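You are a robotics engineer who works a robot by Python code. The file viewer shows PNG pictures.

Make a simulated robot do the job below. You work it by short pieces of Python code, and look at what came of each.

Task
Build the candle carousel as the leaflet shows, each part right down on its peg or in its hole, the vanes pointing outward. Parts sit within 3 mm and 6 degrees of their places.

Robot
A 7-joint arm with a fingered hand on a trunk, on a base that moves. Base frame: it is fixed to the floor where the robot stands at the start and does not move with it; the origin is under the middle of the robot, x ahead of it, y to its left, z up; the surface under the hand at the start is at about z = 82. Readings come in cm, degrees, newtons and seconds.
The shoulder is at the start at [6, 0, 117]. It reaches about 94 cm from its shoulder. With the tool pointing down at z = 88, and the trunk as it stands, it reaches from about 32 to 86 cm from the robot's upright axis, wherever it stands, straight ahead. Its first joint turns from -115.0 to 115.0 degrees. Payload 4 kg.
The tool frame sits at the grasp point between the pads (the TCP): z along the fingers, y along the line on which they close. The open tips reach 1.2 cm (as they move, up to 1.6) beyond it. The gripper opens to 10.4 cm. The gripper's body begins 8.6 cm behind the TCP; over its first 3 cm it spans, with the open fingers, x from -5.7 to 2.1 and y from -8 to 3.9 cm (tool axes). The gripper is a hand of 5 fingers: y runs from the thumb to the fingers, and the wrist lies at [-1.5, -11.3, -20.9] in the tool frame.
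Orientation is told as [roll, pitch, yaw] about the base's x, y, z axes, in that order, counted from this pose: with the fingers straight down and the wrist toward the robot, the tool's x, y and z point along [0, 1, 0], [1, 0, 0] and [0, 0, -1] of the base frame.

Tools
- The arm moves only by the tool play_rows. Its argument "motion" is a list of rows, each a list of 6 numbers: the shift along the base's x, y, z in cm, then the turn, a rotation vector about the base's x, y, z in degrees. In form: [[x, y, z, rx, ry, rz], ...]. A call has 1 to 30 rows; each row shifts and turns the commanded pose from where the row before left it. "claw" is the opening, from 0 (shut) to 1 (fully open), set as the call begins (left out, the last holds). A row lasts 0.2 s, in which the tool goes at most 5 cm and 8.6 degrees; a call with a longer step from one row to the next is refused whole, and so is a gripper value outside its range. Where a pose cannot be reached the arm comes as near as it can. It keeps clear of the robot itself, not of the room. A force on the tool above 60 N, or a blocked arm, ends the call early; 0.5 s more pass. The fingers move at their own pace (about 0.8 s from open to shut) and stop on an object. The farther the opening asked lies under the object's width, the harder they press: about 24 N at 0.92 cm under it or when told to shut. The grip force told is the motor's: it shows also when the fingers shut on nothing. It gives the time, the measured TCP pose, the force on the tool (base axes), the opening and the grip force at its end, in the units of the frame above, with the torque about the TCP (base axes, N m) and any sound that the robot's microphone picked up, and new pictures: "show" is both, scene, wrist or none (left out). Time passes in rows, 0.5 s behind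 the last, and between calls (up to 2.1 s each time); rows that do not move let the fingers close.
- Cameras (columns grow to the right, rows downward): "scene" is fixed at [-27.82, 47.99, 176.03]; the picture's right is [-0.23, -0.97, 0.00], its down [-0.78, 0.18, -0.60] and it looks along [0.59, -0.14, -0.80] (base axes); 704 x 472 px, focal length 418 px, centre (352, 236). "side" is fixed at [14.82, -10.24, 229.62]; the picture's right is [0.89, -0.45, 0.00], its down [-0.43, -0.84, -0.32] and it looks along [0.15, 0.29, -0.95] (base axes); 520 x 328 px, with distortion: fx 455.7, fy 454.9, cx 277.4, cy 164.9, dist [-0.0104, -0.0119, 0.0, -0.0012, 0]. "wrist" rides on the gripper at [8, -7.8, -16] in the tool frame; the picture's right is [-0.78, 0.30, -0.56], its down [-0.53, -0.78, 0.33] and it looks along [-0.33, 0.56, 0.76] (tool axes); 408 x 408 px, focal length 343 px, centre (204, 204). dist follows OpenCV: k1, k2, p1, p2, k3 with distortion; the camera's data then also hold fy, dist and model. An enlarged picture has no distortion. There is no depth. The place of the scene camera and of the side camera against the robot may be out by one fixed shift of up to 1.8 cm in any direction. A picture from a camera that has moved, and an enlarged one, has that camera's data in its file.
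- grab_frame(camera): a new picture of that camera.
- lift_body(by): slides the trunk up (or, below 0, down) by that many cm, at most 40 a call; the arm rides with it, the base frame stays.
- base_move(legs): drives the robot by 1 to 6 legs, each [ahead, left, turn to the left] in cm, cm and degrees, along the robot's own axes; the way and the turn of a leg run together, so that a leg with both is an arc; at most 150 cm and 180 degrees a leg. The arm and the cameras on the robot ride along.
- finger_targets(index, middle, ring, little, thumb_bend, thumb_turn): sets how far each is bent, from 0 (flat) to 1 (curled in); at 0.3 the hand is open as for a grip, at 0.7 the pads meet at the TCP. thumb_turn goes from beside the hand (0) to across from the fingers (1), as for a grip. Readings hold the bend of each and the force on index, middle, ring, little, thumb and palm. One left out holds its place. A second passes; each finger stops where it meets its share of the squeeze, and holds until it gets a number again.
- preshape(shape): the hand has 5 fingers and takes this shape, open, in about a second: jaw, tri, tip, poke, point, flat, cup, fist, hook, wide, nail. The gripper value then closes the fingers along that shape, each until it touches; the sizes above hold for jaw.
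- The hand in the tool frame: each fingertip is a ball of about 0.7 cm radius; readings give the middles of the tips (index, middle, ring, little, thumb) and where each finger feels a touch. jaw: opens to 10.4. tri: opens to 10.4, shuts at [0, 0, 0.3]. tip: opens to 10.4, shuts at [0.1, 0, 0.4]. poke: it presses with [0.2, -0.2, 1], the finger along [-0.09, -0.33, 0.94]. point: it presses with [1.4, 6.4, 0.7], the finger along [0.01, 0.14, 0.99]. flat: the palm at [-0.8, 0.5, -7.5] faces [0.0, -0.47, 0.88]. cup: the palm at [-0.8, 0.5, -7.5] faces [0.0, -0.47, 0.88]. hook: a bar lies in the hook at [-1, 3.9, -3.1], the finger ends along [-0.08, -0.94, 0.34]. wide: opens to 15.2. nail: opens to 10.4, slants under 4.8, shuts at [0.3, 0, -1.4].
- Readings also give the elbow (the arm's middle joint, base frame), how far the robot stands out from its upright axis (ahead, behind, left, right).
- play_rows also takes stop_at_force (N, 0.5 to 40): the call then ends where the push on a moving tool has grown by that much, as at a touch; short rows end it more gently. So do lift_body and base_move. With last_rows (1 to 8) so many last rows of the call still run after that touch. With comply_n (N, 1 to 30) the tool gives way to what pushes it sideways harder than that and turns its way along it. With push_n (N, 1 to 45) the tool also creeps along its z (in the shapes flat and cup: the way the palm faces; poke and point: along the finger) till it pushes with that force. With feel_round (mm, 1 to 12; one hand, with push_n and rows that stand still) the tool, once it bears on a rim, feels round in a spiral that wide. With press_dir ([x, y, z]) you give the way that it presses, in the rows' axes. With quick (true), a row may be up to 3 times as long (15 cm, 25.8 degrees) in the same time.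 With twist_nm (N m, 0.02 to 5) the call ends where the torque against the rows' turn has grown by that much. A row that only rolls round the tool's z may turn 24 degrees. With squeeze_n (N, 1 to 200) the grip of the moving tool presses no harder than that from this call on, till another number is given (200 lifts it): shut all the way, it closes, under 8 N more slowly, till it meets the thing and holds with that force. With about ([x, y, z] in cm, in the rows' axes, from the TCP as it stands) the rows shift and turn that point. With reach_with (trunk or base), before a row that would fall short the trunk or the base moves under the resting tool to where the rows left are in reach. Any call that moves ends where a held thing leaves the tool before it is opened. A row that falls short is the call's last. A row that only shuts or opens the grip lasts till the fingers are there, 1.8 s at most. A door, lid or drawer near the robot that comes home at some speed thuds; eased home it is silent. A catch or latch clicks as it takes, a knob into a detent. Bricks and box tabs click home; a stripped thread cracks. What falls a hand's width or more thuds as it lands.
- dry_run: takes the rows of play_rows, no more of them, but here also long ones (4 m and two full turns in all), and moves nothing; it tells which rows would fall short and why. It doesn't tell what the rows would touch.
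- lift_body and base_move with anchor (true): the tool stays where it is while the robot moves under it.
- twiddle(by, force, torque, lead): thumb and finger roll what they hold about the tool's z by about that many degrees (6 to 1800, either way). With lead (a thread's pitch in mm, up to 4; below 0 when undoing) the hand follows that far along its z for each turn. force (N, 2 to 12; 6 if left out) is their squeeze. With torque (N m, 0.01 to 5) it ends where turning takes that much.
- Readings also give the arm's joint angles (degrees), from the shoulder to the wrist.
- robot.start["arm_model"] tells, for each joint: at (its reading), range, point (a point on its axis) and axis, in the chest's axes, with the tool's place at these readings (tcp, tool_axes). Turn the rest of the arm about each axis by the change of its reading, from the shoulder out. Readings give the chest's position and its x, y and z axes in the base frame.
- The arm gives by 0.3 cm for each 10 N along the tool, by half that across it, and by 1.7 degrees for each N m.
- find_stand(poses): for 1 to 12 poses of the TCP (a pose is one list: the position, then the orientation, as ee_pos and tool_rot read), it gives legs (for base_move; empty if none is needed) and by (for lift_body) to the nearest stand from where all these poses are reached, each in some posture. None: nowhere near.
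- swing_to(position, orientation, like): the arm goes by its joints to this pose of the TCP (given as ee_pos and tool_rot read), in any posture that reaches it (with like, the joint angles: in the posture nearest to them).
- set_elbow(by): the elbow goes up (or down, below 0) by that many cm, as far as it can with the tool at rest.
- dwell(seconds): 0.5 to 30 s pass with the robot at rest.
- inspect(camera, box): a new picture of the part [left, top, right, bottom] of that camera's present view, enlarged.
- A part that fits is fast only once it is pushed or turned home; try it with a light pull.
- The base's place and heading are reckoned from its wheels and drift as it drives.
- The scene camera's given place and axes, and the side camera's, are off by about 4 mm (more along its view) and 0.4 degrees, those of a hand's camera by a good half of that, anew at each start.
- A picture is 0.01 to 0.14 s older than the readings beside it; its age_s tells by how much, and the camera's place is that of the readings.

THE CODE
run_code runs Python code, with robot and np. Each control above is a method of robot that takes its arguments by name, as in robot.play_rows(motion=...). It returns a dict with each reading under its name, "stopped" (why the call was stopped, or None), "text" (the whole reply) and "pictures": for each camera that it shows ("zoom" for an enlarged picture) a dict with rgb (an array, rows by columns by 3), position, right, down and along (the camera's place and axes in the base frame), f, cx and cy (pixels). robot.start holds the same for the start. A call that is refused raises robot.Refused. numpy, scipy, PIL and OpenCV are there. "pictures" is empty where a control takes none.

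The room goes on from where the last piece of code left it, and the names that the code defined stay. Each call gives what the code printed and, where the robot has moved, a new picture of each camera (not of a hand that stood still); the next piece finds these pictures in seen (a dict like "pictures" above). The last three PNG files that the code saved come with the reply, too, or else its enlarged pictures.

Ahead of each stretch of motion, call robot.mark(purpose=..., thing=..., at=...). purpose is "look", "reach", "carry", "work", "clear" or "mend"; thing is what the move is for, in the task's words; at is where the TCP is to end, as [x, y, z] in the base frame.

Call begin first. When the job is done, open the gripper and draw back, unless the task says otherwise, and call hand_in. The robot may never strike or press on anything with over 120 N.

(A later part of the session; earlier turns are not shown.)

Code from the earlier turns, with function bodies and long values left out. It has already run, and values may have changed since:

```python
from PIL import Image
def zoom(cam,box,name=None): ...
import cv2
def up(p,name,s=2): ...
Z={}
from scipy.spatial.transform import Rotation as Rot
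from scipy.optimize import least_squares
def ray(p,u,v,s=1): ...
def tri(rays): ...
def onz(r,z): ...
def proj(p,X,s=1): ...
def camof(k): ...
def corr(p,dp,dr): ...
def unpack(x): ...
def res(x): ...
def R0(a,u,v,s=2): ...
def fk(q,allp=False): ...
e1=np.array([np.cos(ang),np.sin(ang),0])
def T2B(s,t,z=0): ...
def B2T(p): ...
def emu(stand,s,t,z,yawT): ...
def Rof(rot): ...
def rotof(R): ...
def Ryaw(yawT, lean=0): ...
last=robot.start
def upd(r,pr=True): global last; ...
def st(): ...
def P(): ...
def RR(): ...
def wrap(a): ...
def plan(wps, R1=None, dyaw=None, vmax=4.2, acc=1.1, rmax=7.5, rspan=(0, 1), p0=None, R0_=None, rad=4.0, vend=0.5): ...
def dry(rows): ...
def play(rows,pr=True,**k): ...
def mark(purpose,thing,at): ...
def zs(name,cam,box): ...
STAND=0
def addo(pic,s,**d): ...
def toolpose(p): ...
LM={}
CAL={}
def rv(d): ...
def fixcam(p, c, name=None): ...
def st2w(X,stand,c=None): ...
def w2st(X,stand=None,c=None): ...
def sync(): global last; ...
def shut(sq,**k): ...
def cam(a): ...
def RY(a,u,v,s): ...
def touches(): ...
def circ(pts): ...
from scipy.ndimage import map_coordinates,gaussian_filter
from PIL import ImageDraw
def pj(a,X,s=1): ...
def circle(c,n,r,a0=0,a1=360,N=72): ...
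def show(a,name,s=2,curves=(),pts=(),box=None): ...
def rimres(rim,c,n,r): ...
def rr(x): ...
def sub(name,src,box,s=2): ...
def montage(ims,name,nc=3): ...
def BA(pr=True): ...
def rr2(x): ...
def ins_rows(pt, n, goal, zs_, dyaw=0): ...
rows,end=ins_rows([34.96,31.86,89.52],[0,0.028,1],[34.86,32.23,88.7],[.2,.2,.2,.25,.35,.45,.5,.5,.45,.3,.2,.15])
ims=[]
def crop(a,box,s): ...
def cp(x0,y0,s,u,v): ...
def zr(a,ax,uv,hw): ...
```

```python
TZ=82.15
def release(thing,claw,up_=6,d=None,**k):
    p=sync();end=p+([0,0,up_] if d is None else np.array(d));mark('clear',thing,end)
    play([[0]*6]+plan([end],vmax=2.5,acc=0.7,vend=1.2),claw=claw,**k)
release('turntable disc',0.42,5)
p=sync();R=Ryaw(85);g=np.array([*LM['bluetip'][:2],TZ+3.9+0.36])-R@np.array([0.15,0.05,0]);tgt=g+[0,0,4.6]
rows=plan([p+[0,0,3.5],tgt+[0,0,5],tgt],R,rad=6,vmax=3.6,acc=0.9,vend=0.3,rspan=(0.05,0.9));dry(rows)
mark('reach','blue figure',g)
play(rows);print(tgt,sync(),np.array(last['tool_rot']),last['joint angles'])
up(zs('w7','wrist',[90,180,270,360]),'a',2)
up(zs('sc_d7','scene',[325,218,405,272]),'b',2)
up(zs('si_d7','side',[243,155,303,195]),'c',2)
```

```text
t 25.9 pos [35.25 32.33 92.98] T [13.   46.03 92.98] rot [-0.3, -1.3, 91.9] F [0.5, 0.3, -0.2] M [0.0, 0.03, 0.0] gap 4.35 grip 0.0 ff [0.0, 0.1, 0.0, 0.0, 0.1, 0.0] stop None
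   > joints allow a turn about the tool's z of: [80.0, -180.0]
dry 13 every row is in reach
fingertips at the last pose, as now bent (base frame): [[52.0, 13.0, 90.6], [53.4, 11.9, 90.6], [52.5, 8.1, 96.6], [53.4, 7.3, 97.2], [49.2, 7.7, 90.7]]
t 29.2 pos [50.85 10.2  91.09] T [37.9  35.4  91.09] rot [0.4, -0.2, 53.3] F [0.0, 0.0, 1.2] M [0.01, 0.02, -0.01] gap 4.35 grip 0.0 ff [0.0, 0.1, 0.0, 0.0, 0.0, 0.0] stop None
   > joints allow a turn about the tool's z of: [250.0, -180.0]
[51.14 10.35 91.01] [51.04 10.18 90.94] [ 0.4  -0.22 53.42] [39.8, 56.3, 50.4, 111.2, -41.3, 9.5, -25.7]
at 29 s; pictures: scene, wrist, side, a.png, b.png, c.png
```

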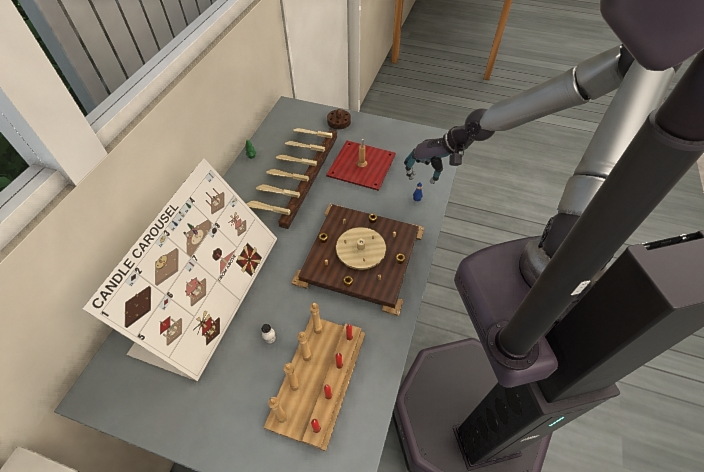

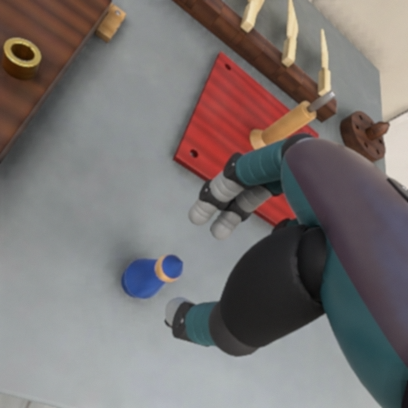

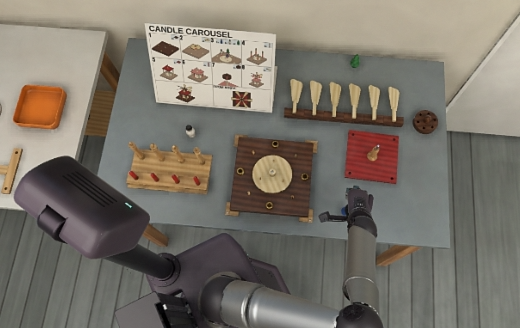

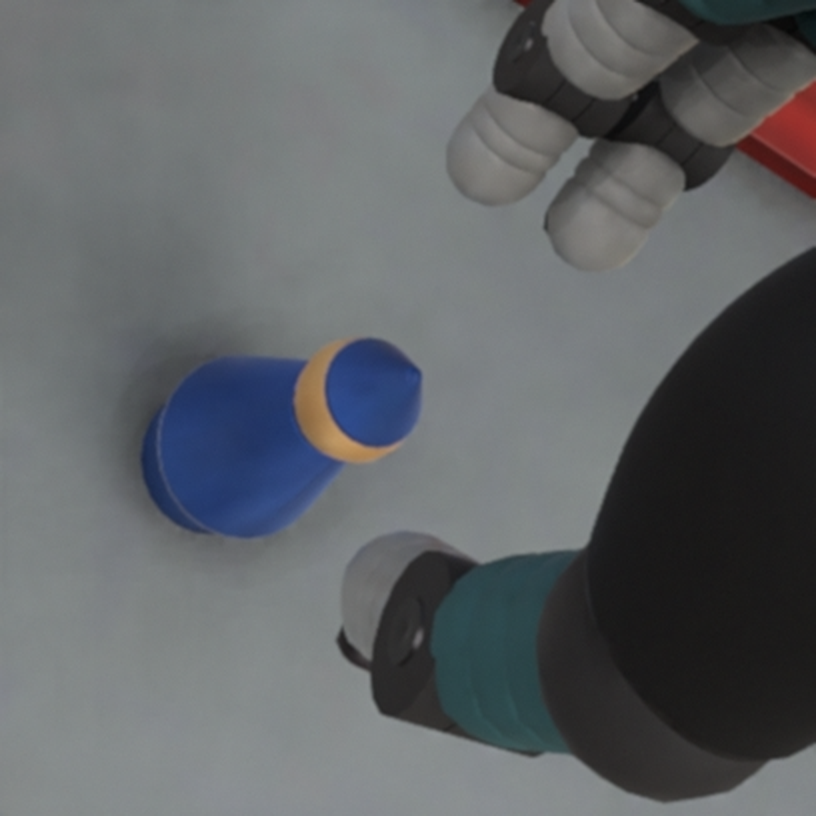

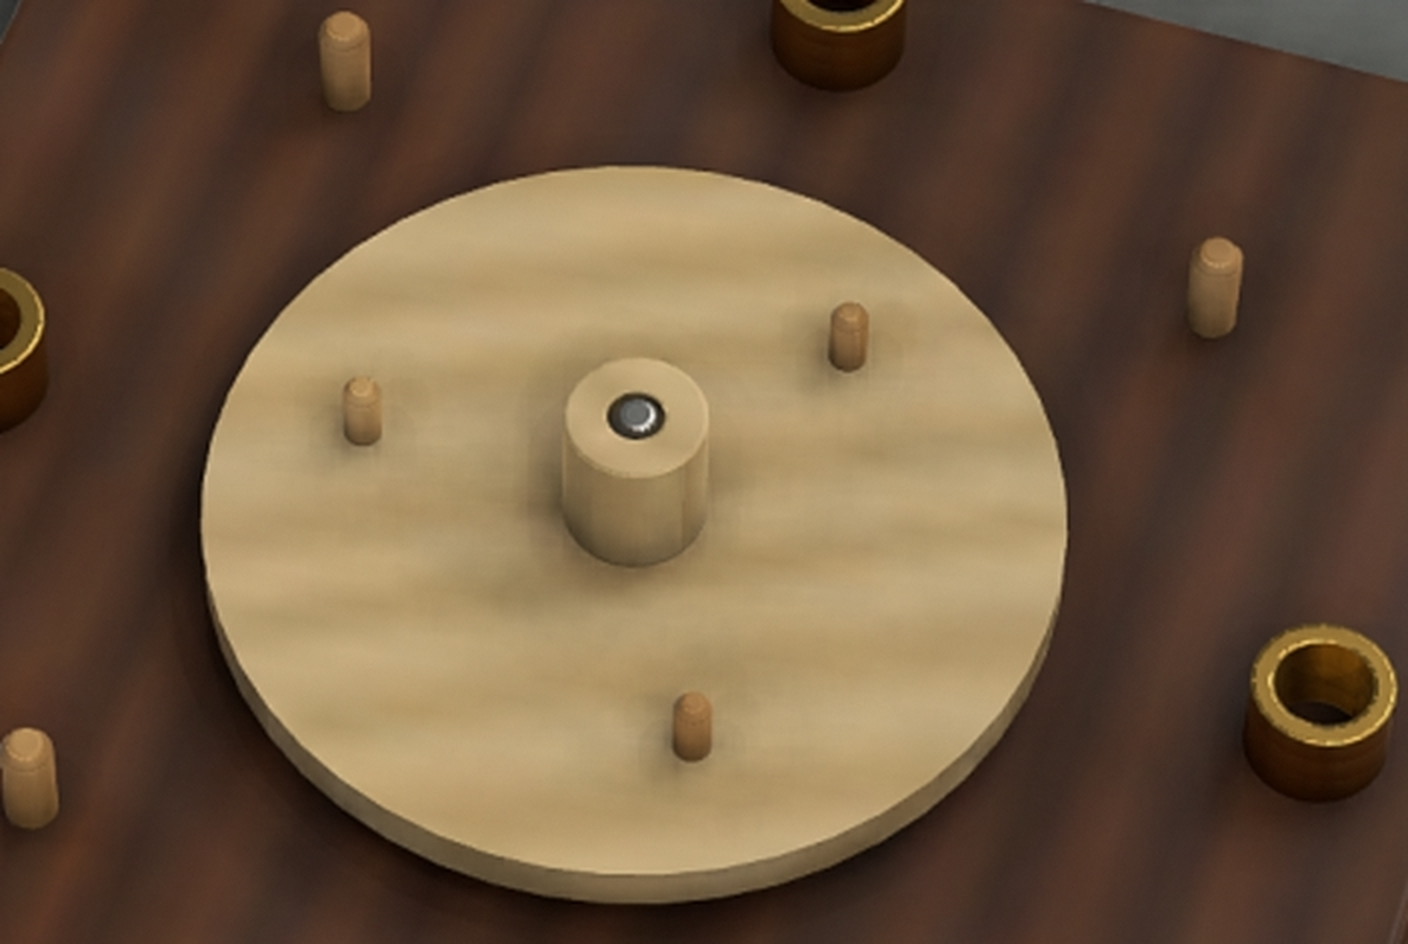

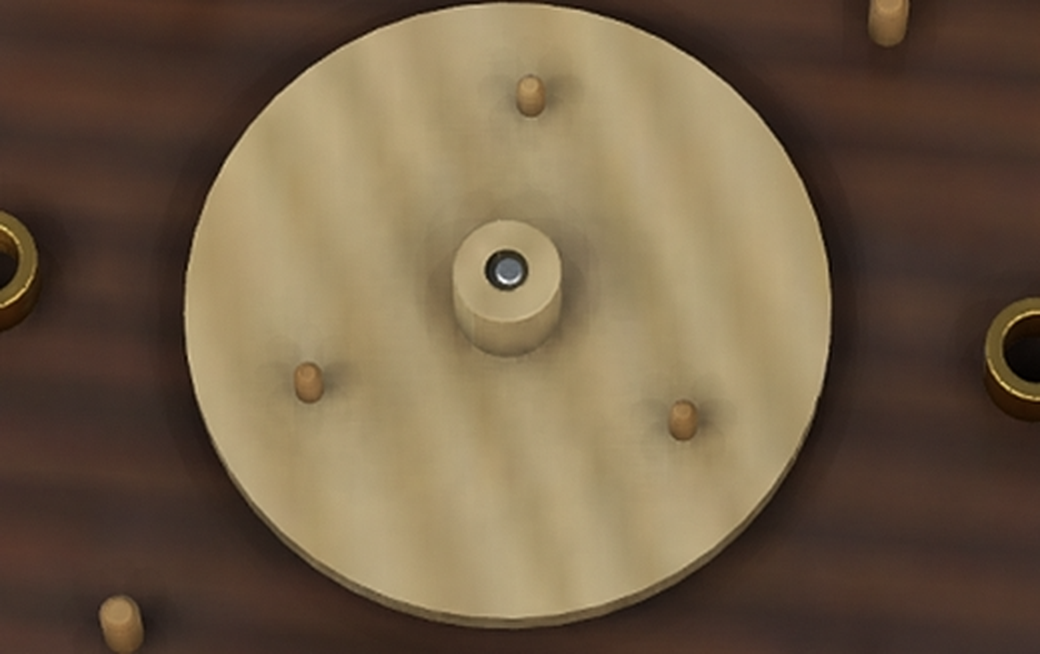

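```python
addo('sc_d7',2,fN=(362,386),fSE=(850,311),fSW=(692,701),bpin=(634,413),gNE=(344,26),gSE=(1218,252),gNW=(25,743),cupS=(1324,682))
addo('si_d7',2,fN=(530,84),fSW=(307,372),fSE=(683,410),bpin=(508,268),gSW=(118,607))
addo('w7',2,bluetip=(414,376))
BA()
for k in('bluetip','fN','fSE','fSW','bpin'):print(k,LM[k],B2T(LM[k]))
def patches(src,pts,half=30,name='a',nc=3):
    # hand-camera enlargements round the predicted places of landmarks
    full=robot.grab_frame(camera='wrist')['pictures']['wrist'];zs(src+'_f','wrist',[0,0,408,408])['pose_id']=src
    ims=[];out=[]
    for k in pts:
        u,v=pj(src+'_f',w2st(LM[k]))
        if not(0<u<408 and 0<v<408): continue
        u=int(np.clip(u,half,408-half));v=int(np.clip(v,half,408-half))
        sub(src+'_'+k,src,[u-half,v-half,u+half,v+half]);im=show(src+'_'+k,None,1,pts=[w2st(LM[k])]);ImageDraw.Draw(im).text((4,4),k,fill=(255,255,0));ims.append(im);out.append((k,pj(src+'_'+k,w2st(LM[k])).round()))
    montage(ims,name,nc);print(out)
patches('w7',['cupE','rC','rD','rpin','scrNE'],nc=4)
```

```text
cost 45.36602114823664 {'sh': array([0.46, 0.42, 0.81]), 'scene': array([ 0.  ,  0.25,  0.23,  0.48,  0.15, -0.12]), 'side': array([-0.05, -0.22,  0.22,  0.  , -0.1 ,  0.06]), 'w': array([ 0.03, -0.42, -0.17,  0.16,  0.06,  0.04]), 'st': array([], shape=(0, 4), dtype=float64)}
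 poses {}
  rim {'w5c184406': array([-1.53]), 'w5d0172': array([2.85])}
bluetip [51.06 10.47 89.05] [37.94 35.73 89.05]
fN [37.2  35.92 87.19] [12.77 50.1  87.19]
fSE [36.84 28.31 87.17] [16.47 43.45 87.17]
fSW [30.43 32.44 87.17] [ 8.85 43.59 87.17]
bpin [34.87 32.2  88.4 ] [12.74 45.72 88.4 ]
[('cupE', array([148., 205.])), ('rC', array([210., 208.])), ('rD', array([208., 205.])), ('rpin', array([207., 205.])), ('scrNE', array([206.,  82.]))]
at 29 s; pictures: a.png
```

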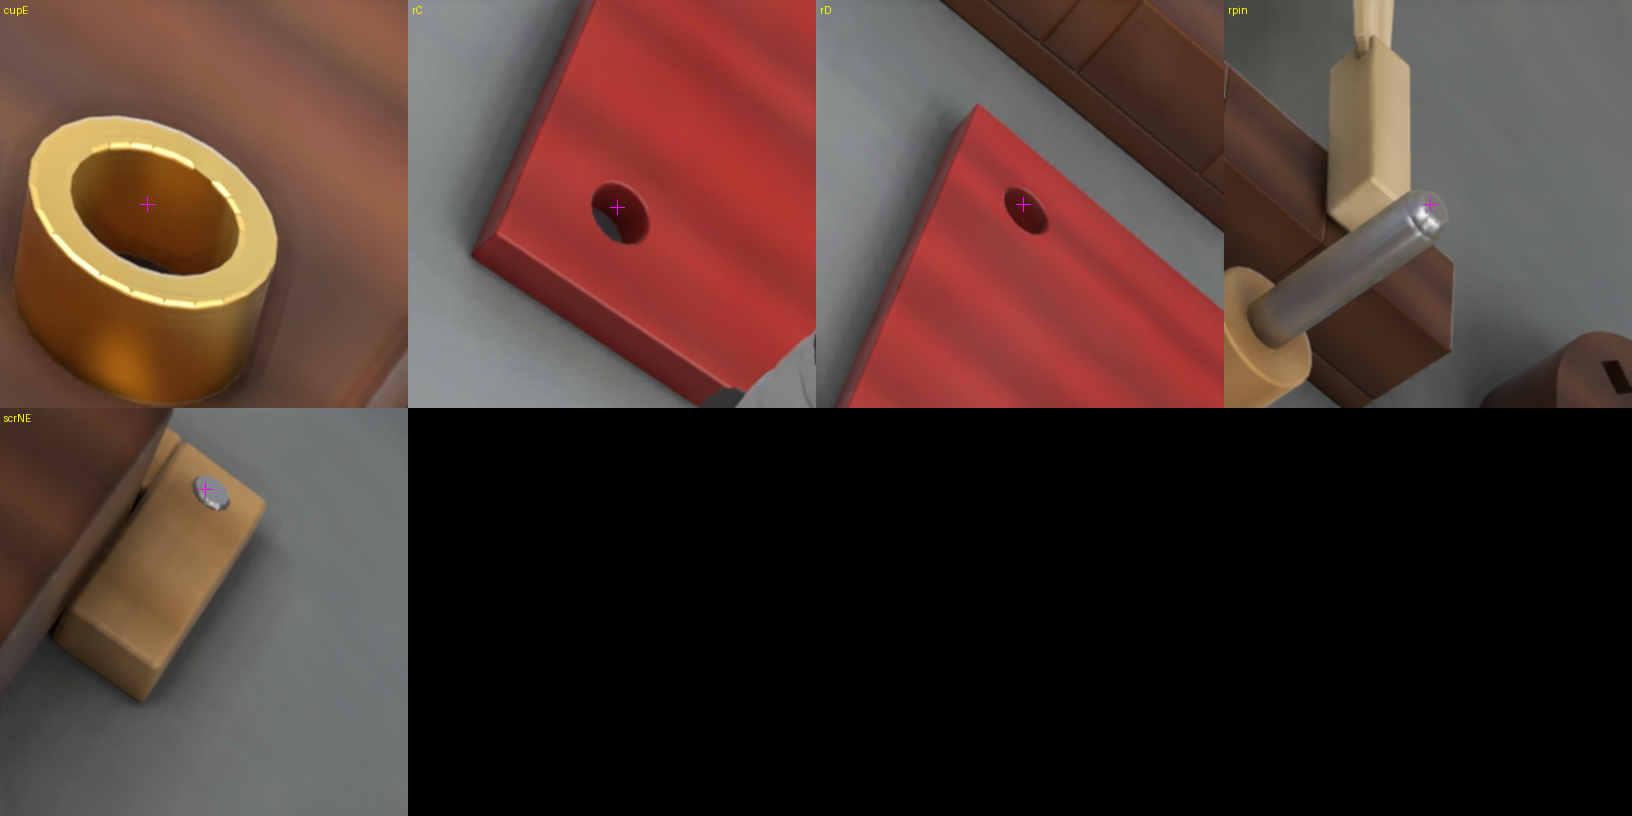

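```python
addo('w7_cupE',1,cupE=(155,208));addo('w7_rC',1,rC=(212,212));addo('w7_rD',1,rD=(210,211));addo('w7_rpin',1,rpin=(209,208));addo('w7_scrNE',1,scrNE=(211,84))
BA(False)
def free(): return max(last['finger forces'])<0.6 and np.linalg.norm(last['wrist_force'])<3.5
sync();R=Ryaw(85);g=np.array([*LM['bluetip'][:2],TZ+3.9+0.36])-R@np.array([0.12,0.08,0])
mark('reach','blue figure',g)
play(plan([g+[0,0,2.5],g],R,vmax=1.5,acc=0.5,vend=0.25,rad=1.5))
print(g,sync());zs('w8','wrist',[120,185,270,335]);Xb=w2st(LM['bluetip'])
show('w8','a',2,[circle([*Xb[:2],TZ+1.35],[0,0,1],1.5),circle([*Xb[:2],TZ+5.7],[0,0,1],.77)],[Xb]);
```

```text
t 30.6 pos [51.07 10.26 86.55] T [38.06 35.57 86.55] rot [-0.1, 0.1, 53.4] F [1.2, -0.2, -1.0] M [-0.02, -0.02, -0.01] gap 4.35 grip 0.0 ff [0.0, 0.0, 0.0, 0.1, 0.0, 0.1] stop None
   > joints allow a turn about the tool's z of: [80.0, -180.0]
[51.09 10.34 86.41] [51.11 10.37 86.55]
at 31 s; pictures: scene, wrist, side, a.png
```

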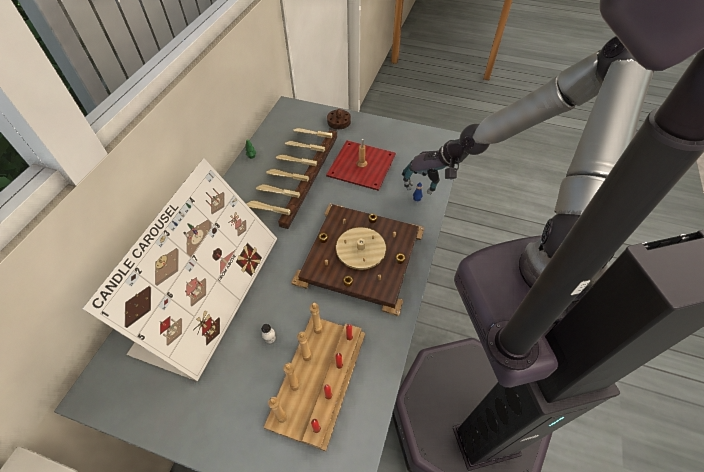

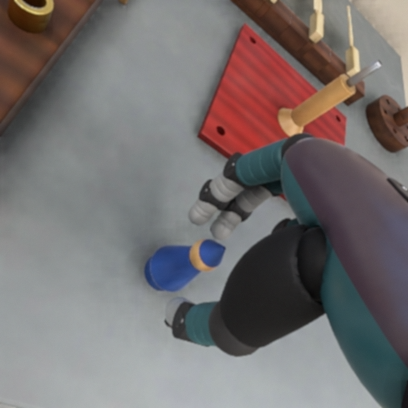

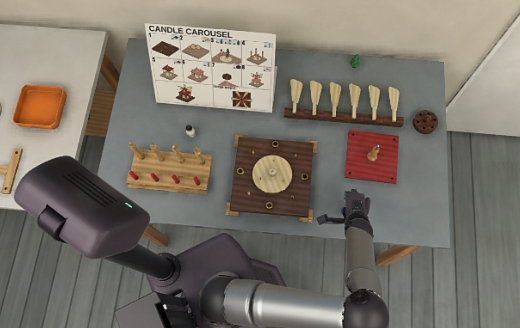

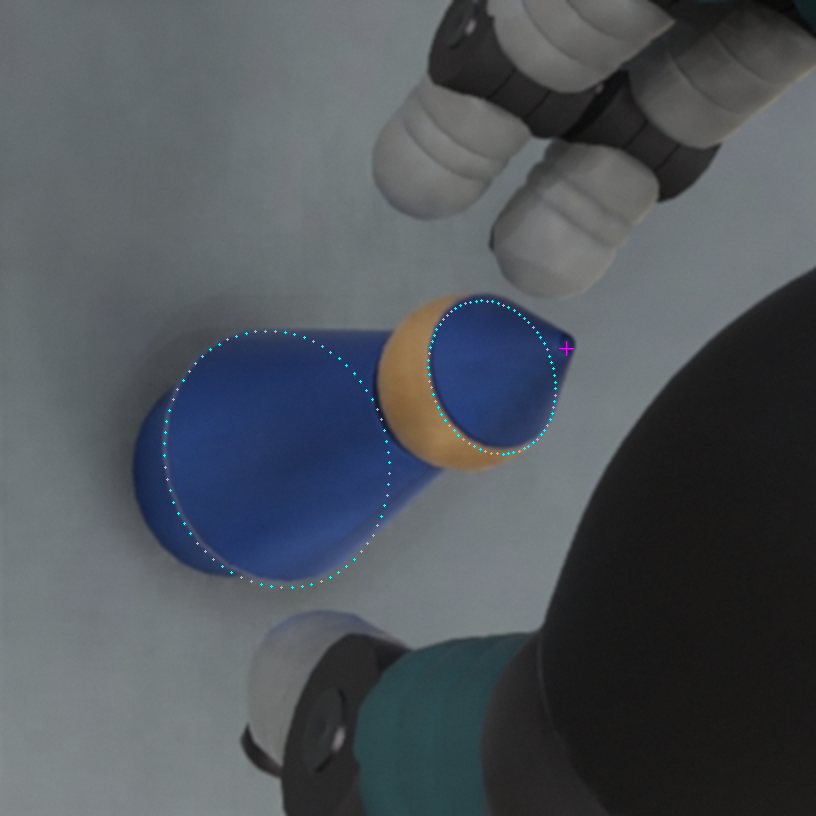

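```python
def held():
    t=last.get('touch') or [None]*5
    return t[4] is not None and (t[0] is not None or t[1] is not None)
shut(7)
assert held() and abs(last['wrist_force'][2])<6
p=sync();zs('w9','wrist',[120,185,270,335])
im1=show('w9',None,2,[circle([*Xb[:2],TZ+1.35],[0,0,1],1.5),circle([*Xb[:2],TZ+5.7],[0,0,1],.77)],[Xb]);im1.save('a.png')
```

```text
t 32.8 pos [51.07 10.25 86.6 ] T [38.06 35.56 86.6 ] rot [-0.2, 0.2, 53.3] F [0.1, -0.2, 2.0] M [-0.02, -0.05, -0.04] gap 0.82 grip 5.5 ff [2.8, 4.0, 0.0, 0.1, 4.8, 0.1] stop None
   > mean force: [0.16, -0.27, 0.44]
   > touch: [[0.57, 0.97, 0.46], [-0.53, 0.73, 1.08], -, -, [0.11, -0.71, 0.56]]
   > joints allow a turn about the tool's z of: [80.0, -180.0]
[[ 0.91  1.31  0.35]
 [-0.85  0.88  0.35]
 [ 0.13 -1.19  0.32]]
at 33 s; pictures: scene, wrist, side, a.png
```

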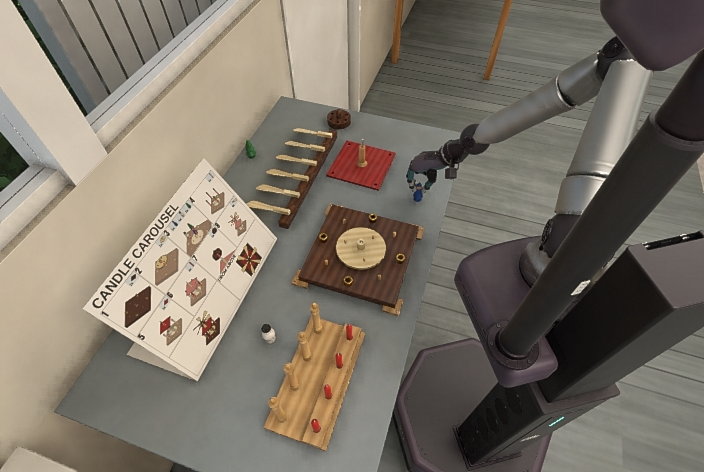

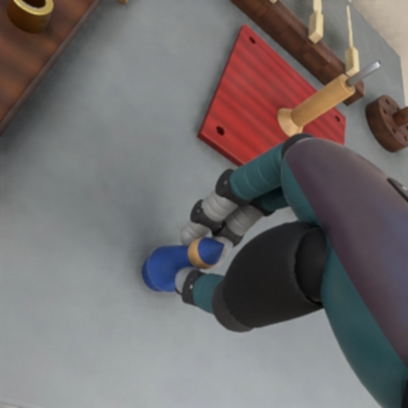

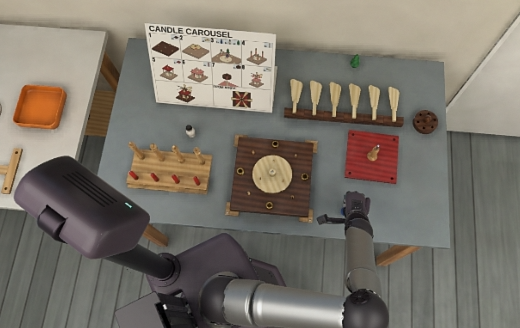

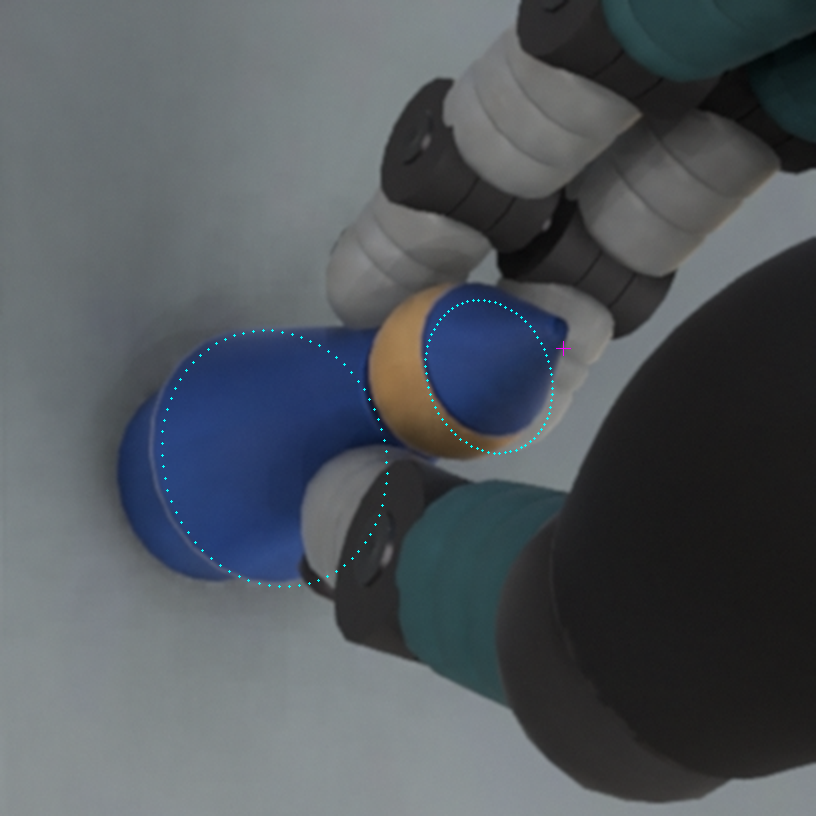

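```python
def densify(prof,step=0.06):
    prof=np.array(prof,float);out=[]
    for a,b in zip(prof[:-1],prof[1:]):
        n=max(1,int(np.ceil(abs(b[0]-a[0])/step)));out+=[a+(b-a)*i/n for i in range(n)]
    return np.array(out+[prof[-1]])
def sph(zc,r,z0,z1): return [(z,np.sqrt(max(r*r-(z-zc)**2,0))) for z in np.linspace(z0,z1,16)]
PROF={'blue':[(0,1.25),(1.35,1.25),(1.35,1.5),(4.55,.68)]+sph(5.17,.9,4.56,5.7)+[(5.7,.78),(6.92,.08)],
'snow':[(0,1.26),(1.35,1.26)]+sph(2.55,1.5,1.36,3.9)+sph(4.7,1.0,3.95,5.5)+[(5.5,1.1),(5.65,1.1),(5.65,.67),(6.67,.67)],
'tree':[(0,1.24),(1.5,1.24),(1.5,1.79),(3.22,.75),(3.22,1.45),(4.95,.6),(4.95,1.07),(6.8,.38)]}
def frame(n):
    n=np.array(n,float)/np.linalg.norm(n);u=e1-n*(e1@n);u/=np.linalg.norm(u);return np.array([u,np.cross(n,u),n]).T
def rays(a,uv):
    c=cam(a);d=c['along']+np.outer((uv[:,0]-c['cx'])/c['f'],c['right'])+np.outer((uv[:,1]-c['cy'])/c['f'],c['down']);o=w2st(c['position']);return o,w2st(c['position']+d)-o
def implicit(o,d,x,pr):
    F=frame([x[3],x[4],1]);o=(o-x[:3])@F;d=d@F;t=(pr[:,0][None]-o[2])/d[:,2:3]
    g=np.hypot(o[0]+t*d[:,0:1],o[1]+t*d[:,1:2])-pr[:,1][None];i=g.argmin(1);return g[np.arange(len(g)),i],pr[i,0]
def outline(a,x,pr,step=4):
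    H,W=Z[a]['rgb'].shape[:2];F=frame([x[3],x[4],1]);M=np.zeros((H,W),np.uint8)
    cs=[pj(a,circle(x[:3]+F[:,2]*z,F[:,2],max(r,1e-3),N=40)) for z,r in pr]
    for c1,c2 in zip(cs[:-1],cs[1:]): cv2.fillConvexPoly(M,cv2.convexHull(np.round((np.vstack([c1,c2])-.5)*8).astype(np.int32)),1,shift=3)
    cn=cv2.findContours(M,cv2.RETR_EXTERNAL,cv2.CHAIN_APPROX_NONE)[0]
    if not cn: return None
    uv=max(cn,key=len)[::step,0].astype(float)+.5;uv=uv[(uv[:,0]>4)&(uv[:,0]<W-4)&(uv[:,1]>4)&(uv[:,1]<H-4)]
    fn=lambda q:implicit(*rays(a,q),x,pr)[0]
    g=np.stack([fn(uv+[.5,0])-fn(uv-[.5,0]),fn(uv+[0,.5])-fn(uv-[0,.5])],1);gn=np.linalg.norm(g,axis=1)+1e-9;nr=g/gn[:,None]
    uv=uv-nr*np.clip(fn(uv)/gn,-2,2)[:,None];return uv,nr,gn,implicit(*rays(a,uv),x,pr)[1]
def findedges(a,uv,nr,Wd,inside):
    rgb=Z[a]['rgb'].astype(float);lab=cv2.cvtColor(Z[a]['rgb'],cv2.COLOR_RGB2LAB).astype(float)*[0.6,1.3,1.3]
    ts=np.arange(-Wd-3,Wd+3.01,.5);q=uv[:,None]+nr[:,None]*ts[None,:,None]-.5;tg=np.stack([-nr[:,1],nr[:,0]],1)
    samp=lambda im:np.mean([np.stack([map_coordinates(im[...,c],[(q+k*tg[:,None])[...,1],(q+k*tg[:,None])[...,0]],order=1,mode='nearest') for c in range(3)],-1) for k in(-1.5,0,1.5)],0)
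    L=samp(lab);C=samp(rgb);G=np.linalg.norm(gaussian_filter(L,[0,1.6,0],order=[0,1,0]),axis=2)*2
    sc=G*np.exp(-.5*(ts/(Wd*0.9))**2);sc[:,:6]=0;sc[:,-6:]=0
    if inside: ins=inside(C);sc=sc*np.roll(ins,6,1)*(1-0.8*np.roll(ins,-6,1))
    i=np.clip(sc.argmax(1),1,len(ts)-2);k=np.arange(len(uv));y0,y1,y2=G[k,i-1],G[k,i],G[k,i+1]
    ok=(sc[k,i]>1.2)&(y1>=y0)&(y1>=y2);t=ts[i]+.25*(y0-y2)/np.minimum(y0-2*y1+y2,-1e-6)
    return uv+nr*t[:,None],ok
def fitrev(pics,prof,x0,inside=None,zok=None,sig=(1,1,.15,.1,.1),W0=.35,name='a',s=2):
    pr=densify(prof);x=np.array(x0,float);x0=x.copy()
    for Wc in(W0,W0*.6,.12,.08):
        dat=[]
        for a in pics:
            o=outline(a,x,pr)
            if o is None or len(o[0])<3: continue
            uv,nr,gn,zz=o;pxcm=Z[a]['f']/((st2w(x[:3],STAND)-cam(a)['position'])@cam(a)['along'])
            e,ok=findedges(a,uv,nr,max(2,int(Wc*pxcm)),inside)
            if zok: ok&=zok(a,zz)
            if ok.sum(): dat.append((a,e[ok],*rays(a,e[ok]),gn[ok]*pxcm,np.sqrt(20/max(ok.sum(),20))))
        def res(x):
            r=[]
            for a,e,o,d,g,w in dat:
                q=implicit(o,d,x,pr)[0]/g/0.03;r.append(w*np.sign(q)*np.sqrt(np.log1p(q*q)))
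            return np.concatenate(r+[(x-x0)/sig])
        sol=least_squares(res,x,x_scale=[1,1,1,.2,.2]);x=sol.x
    sd=np.sqrt(np.diag(np.linalg.inv(sol.jac.T@sol.jac)));ims=[]
    for a in pics:
        o=outline(a,x,pr,3);im=show(a,None,s);d=ImageDraw.Draw(im)
        if o is None: continue
        for u,v in o[0]*s: d.ellipse([u-1.5,v-1.5,u+.5,v+.5],fill=(0,255,255))
        for b,e,*_ in dat:
            if b==a:
                for u,v in e*s: d.ellipse([u-1.5,v-1.5,u+.5,v+.5],fill=(255,0,0))
        c=o[0].mean(0)*s;h=300;c=np.clip(c,h,[im.width-h,im.height-h]);ims.append(im.crop([int(c[0]-h),int(c[1]-h),int(c[0]-h)+2*h,int(c[1]-h)+2*h]))
    if name: montage(ims,name,len(ims))
    print('fit',x[:3],'tilt',np.degrees(x[3:]),'sd',sd[:3],np.degrees(sd[3:]),[(d[0],len(d[1])) for d in dat])
    return x
def look(tag,X,wh=90,cams=('wrist','scene','side')):
    out=[]
    for c in cams:
        nm={'wrist':'w','scene':'sc_','side':'si_'}[c]+tag
        if c=='wrist':
            zs(nm,c,[0,0,408,408]);u,v=np.clip(pj(nm,X),wh,408-wh);box=[u-wh,v-wh,u+wh,v+wh]
        else:
            Z[nm]=dict(robot.start['pictures'][c],cam=c,stand=0);u,v=pj(nm,X);box=[u-58,v-39,u+58,v+39] if c=='scene' else [u-43,v-27,u+43,v+27]
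        zs(nm,c,[int(b) for b in box]);out.append(nm)
    return out
def grip_pose(bot,n=(0,0,1)): return RR().T@(np.array(bot)-P()),RR().T@np.array(n,float)
def guess(gp):
    n=RR()@gp[1];return np.array([*(P()+RR()@gp[0]),n[0]/n[2],n[1]/n[2]])
isblue=lambda C:(C[...,2]>C[...,0]*1.35+4)&(C[...,2]>C[...,1]*1.25)
x=fitrev(['w9'],PROF['blue'],[*Xb[:2],TZ,0,0],inside=isblue,sig=(.5,.5,.04,.05,.05),name=None)
gp=grip_pose(x[:3],[*x[3:],1]);print(gp)
R=Ryaw(120);tgt=LM['fSE']+[0,0,1.3]-R@gp[0]
rows=plan([p+[0,0,11],tgt+[0,0,4],tgt],R,rad=6,vmax=3.2,acc=0.8,vend=0.3,rspan=(0.1,0.9));dry(rows)
mark('carry','blue figure',tgt-[0,0,2.5])
play(rows);print(tgt,sync(),np.array(last['tool_rot']))
x0=guess(gp);pics=look('10',x0[:3]+[0,0,2])
x=fitrev(pics,PROF['blue'],x0,inside=isblue);print(x0,LM['fSE'])
```

```text
fit [50.84 10.49 82.14] tilt [2.07 1.64] sd [0.02 0.01 0.04] [0.3  0.21] [('w9', 71)]
(array([ 0.32, -0.06,  4.45]), array([-0.02,  0.04, -1.  ]))
dry 14 every row is in reach
fingertips at the last pose, as now bent (base frame): [[36.2, 29.6, 92.4], [38.0, 29.2, 92.4], [39.4, 27.5, 98.9], [40.6, 27.4, 99.4], [36.9, 27.1, 92.5]]
t 36.1 pos [37.02 28.35 92.88] T [16.6  43.57 92.88] rot [0.1, 0.0, 87.9] F [-1.3, 0.8, -0.4] M [0.02, -0.02, 0.0] gap 0.88 grip 4.8 ff [2.7, 2.3, 0.0, 0.0, 3.8, 0.1] stop None
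   > touch: [[0.62, 0.89, 0.49], [-0.47, 0.64, 0.71], -, -, [0.0, -0.59, 0.5]]
   > joints allow a turn about the tool's z of: [90.0, -180.0]
[37.16 28.36 92.92] [37.   28.4  92.86] [ 0.09 -0.13 87.88]
fit [36.33 28.21 88.34] tilt [6.89 5.08] sd [0.01 0.01 0.02] [0.21 0.32] [('w10', 27), ('sc_10', 32), ('si_10', 17)]
[36.67 28.37 88.42  0.02  0.04] [36.84 28.31 87.17]
at 36 s; pictures: scene, wrist, side, a.png
```

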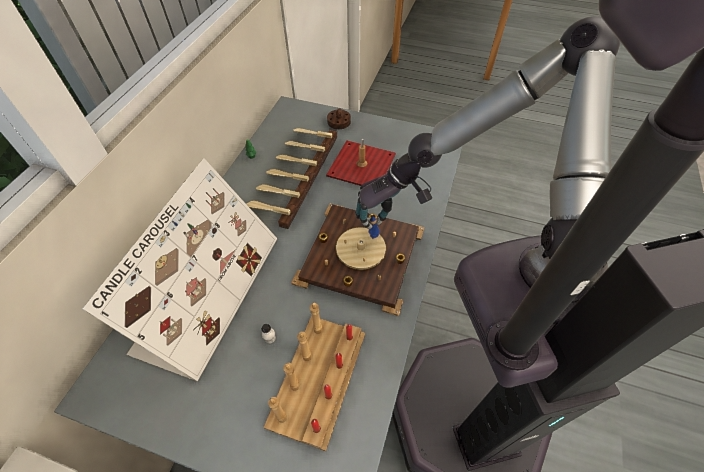

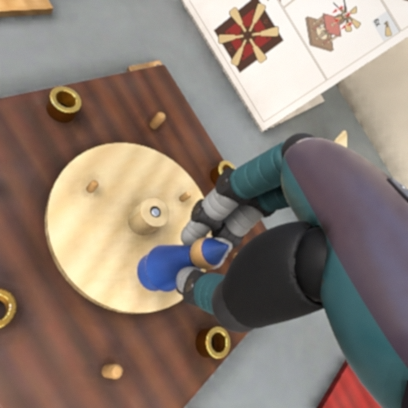

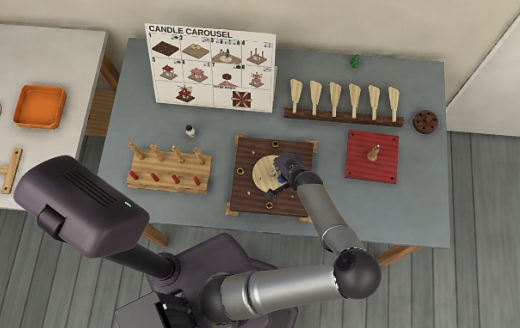

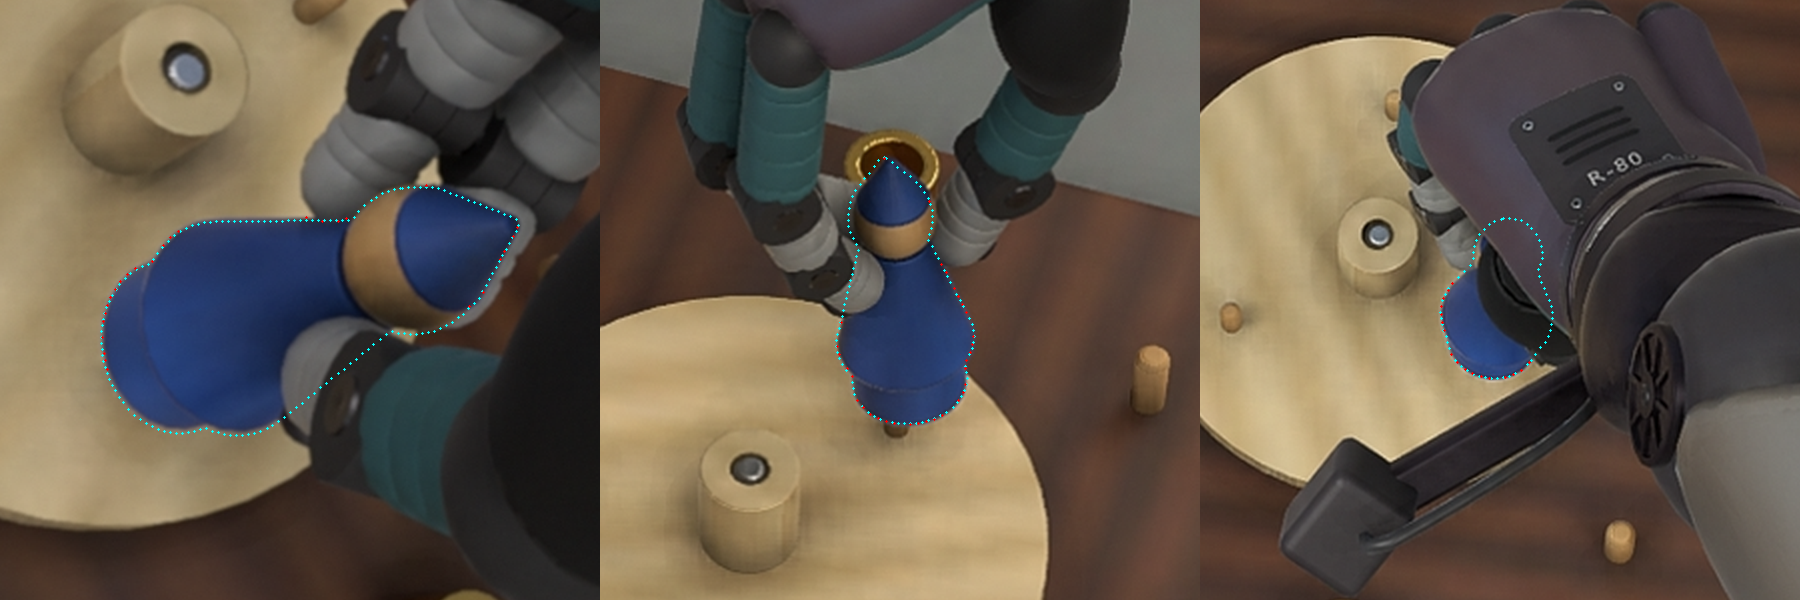

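```python
gp=grip_pose(x[:3],[*x[3:],1])
rows,end=ins_rows(x[:3],[*x[3:],1],LM['fSE']+[0,0,0.35],[])
mark('carry','blue figure',end-[0,0,1.6])
play(rows);print(end,sync(),np.array(last['tool_rot']))
x0=guess(gp);pics=look('11',x0[:3]+[0,0,2])
x=fitrev(pics,PROF['blue'],x0,inside=isblue);print(x0,LM['fSE'])
```

```text
t 37.5 pos [37.17 27.98 92.19] T [16.92 43.34 92.19] rot [-6.7, -5.2, 88.2] F [-0.4, -0.6, -0.1] M [-0.01, 0.0, 0.03] gap 0.88 grip 4.9 ff [2.8, 2.3, 0.0, 0.1, 3.8, 0.0] stop None
   > touch: [[0.57, 0.98, 0.56], [-0.43, 0.62, 0.65], -, -, [-0.02, -0.53, 0.48]]
   > joints allow a turn about the tool's z of: [360.0, -190.0]
[36.96 28.11 92.09] [37.11 28.13 92.06] [-6.64 -5.33 88.18]
fit [36.79 28.24 87.63] tilt [0.88 0.13] sd [0.02 0.01 0.02] [0.24 0.23] [('w11', 28), ('sc_11', 35)]
[36.99 28.32 87.49 -0.    0.  ] [36.84 28.31 87.17]
at 38 s; pictures: scene, wrist, side, a.png
```

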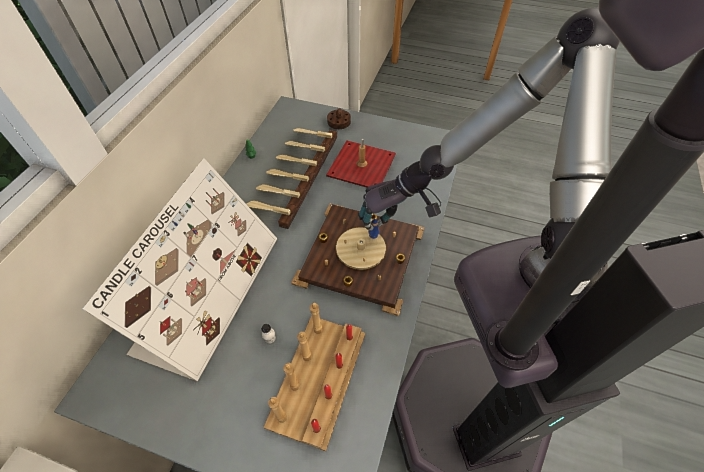

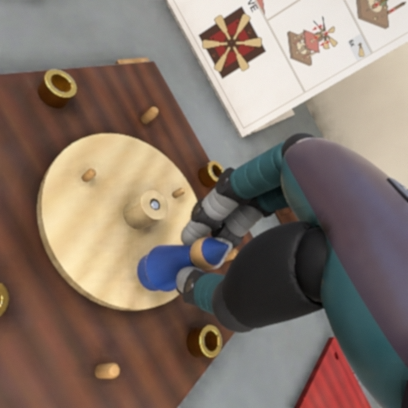

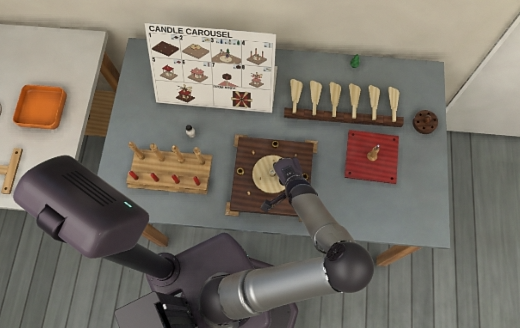

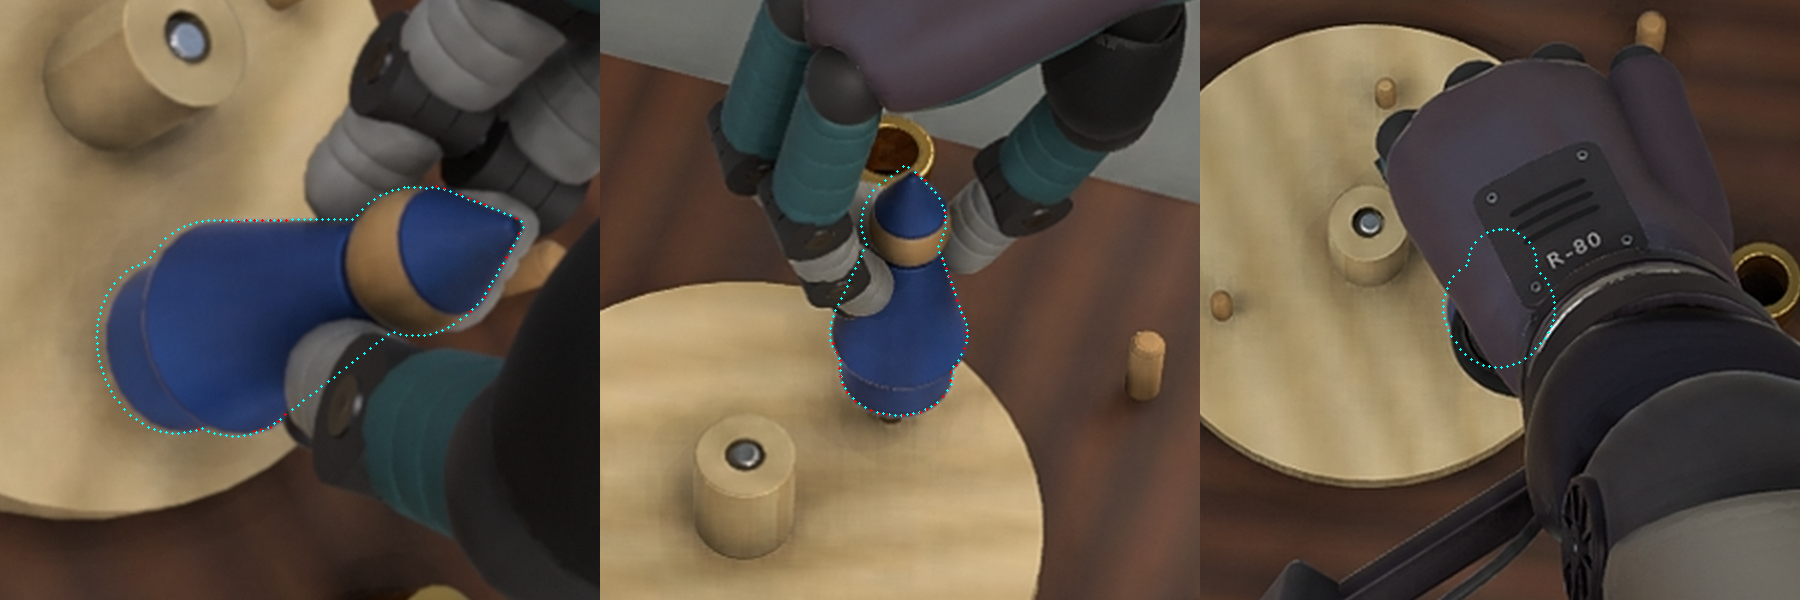

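```python
bright=lambda C:(C[...,0]>125)&(C[...,0]>C[...,2]*1.25)
PEG=[(-1.55,.345),(-.2,.345),(0,.22)]
def statics():
    B=[(k,LM[k],PEG,bright) for k in('gNW','gNE','gSE','gSW') if k not in GONE]
    B+=[(k,LM[k],[(0,1.11),(.01,1.11)],bright) for k in('cupN','cupE','cupS','cupW') if k not in GONE]
    if 'disc' not in GONE: B+=[('disc',np.array([*LM['bpin'][:2],DZ]),[(-.8,6.6),(0,6.6)],bright)]
    return B
GONE=set();DZ=85.95
def regwrist(tag,bodies=None,name=None,W0=.3,sig=(.1,.1,.1,.15,.15,.15)):
    a='w'+tag+'_f';zs(a,'wrist',[0,0,408,408])['pose_id']='w'+tag;pid='w'+tag;CAL['pn'][pid]=np.zeros(6);bodies=bodies or statics()
    for Wc in(W0,W0*.7,.15):
        dat=[]
        for k,X,prof,ins in bodies:
            x=np.array([*w2st(X),0,0]);pr=densify(prof,.15);dep=(X-cam(a)['position'])@cam(a)['along']
            if dep<5 or np.abs(pj(a,x[:3])-204).max()>300: continue
            o=outline(a,x,pr,2 if k!='disc' else 6)
            if o is None or len(o[0])<6: continue
            uv,nr,gn,zz=o;pxcm=Z[a]['f']/dep;e,ok=findedges(a,uv,nr,max(2,int(Wc*pxcm)),ins)
            if ok.sum()>max(8,.4*len(uv)): dat.append((k,x,pr,e[ok],gn[ok]*pxcm))
        def res(y):
            CAL['pn'][pid]=y[:6];r=[y[:6]/sig,y[6:]/.04]
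            for i,(k,x,pr,e,g) in enumerate(dat):
                q=(implicit(*rays(a,e),x,pr)[0]/g-y[6+i])/.03;r.append(np.sqrt(8/len(q))*np.sign(q)*np.sqrt(np.log1p(q*q)))
            return np.concatenate(r)
        sol=least_squares(res,np.concatenate([CAL['pn'][pid],np.zeros(len(dat))]));res(sol.x)
    print('wrist pose',sol.x[:6],'cost %.1f'%sol.cost,[(d[0],len(d[3]),round(v,2)) for d,v in zip(dat,sol.x[6:])])
    if name:
        im=show(a,None,3);d=ImageDraw.Draw(im)
        for k,x,pr,e,g in dat:
            for u,v in outline(a,x,pr,2)[0]*3: d.ellipse([u-1.5,v-1.5,u+.5,v+.5],fill=(0,255,255))
            for u,v in e*3: d.ellipse([u-1.5,v-1.5,u+.5,v+.5],fill=(255,0,0))
        im.save(name+'.png')
xd=fitrev(['sc_d7','si_d7'],[(0,6.6),(.8,6.6)],[*LM['bpin'][:2],85.1,0,0],inside=bright,name=None)
DZ=xd[2]+.8
regwrist('11',name='b')
x=fitrev(pics[:2],PROF['blue'],x0,inside=isblue);print(LM['fSE'])
```

```text
fit [34.84 32.22 85.16] tilt [-0.3   0.08] sd [0.01 0.01 0.03] [0.4  0.38] [('sc_d7', 135), ('si_d7', 127)]
wrist pose [-0.03 -0.07 -0.03 -0.02 -0.08  0.17] cost 9.9 [('gNE', 11, np.float64(0.02)), ('cupN', 12, np.float64(0.02)), ('cupE', 34, np.float64(0.02)), ('cupW', 34, np.float64(0.02))]
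fit [36.81 28.26 87.62] tilt [ 0.18 -0.48] sd [0.02 0.01 0.02] [0.23 0.23] [('w11', 28), ('sc_11', 28)]
[36.84 28.31 87.17]
at 38 s; pictures: b.png, a.png
```

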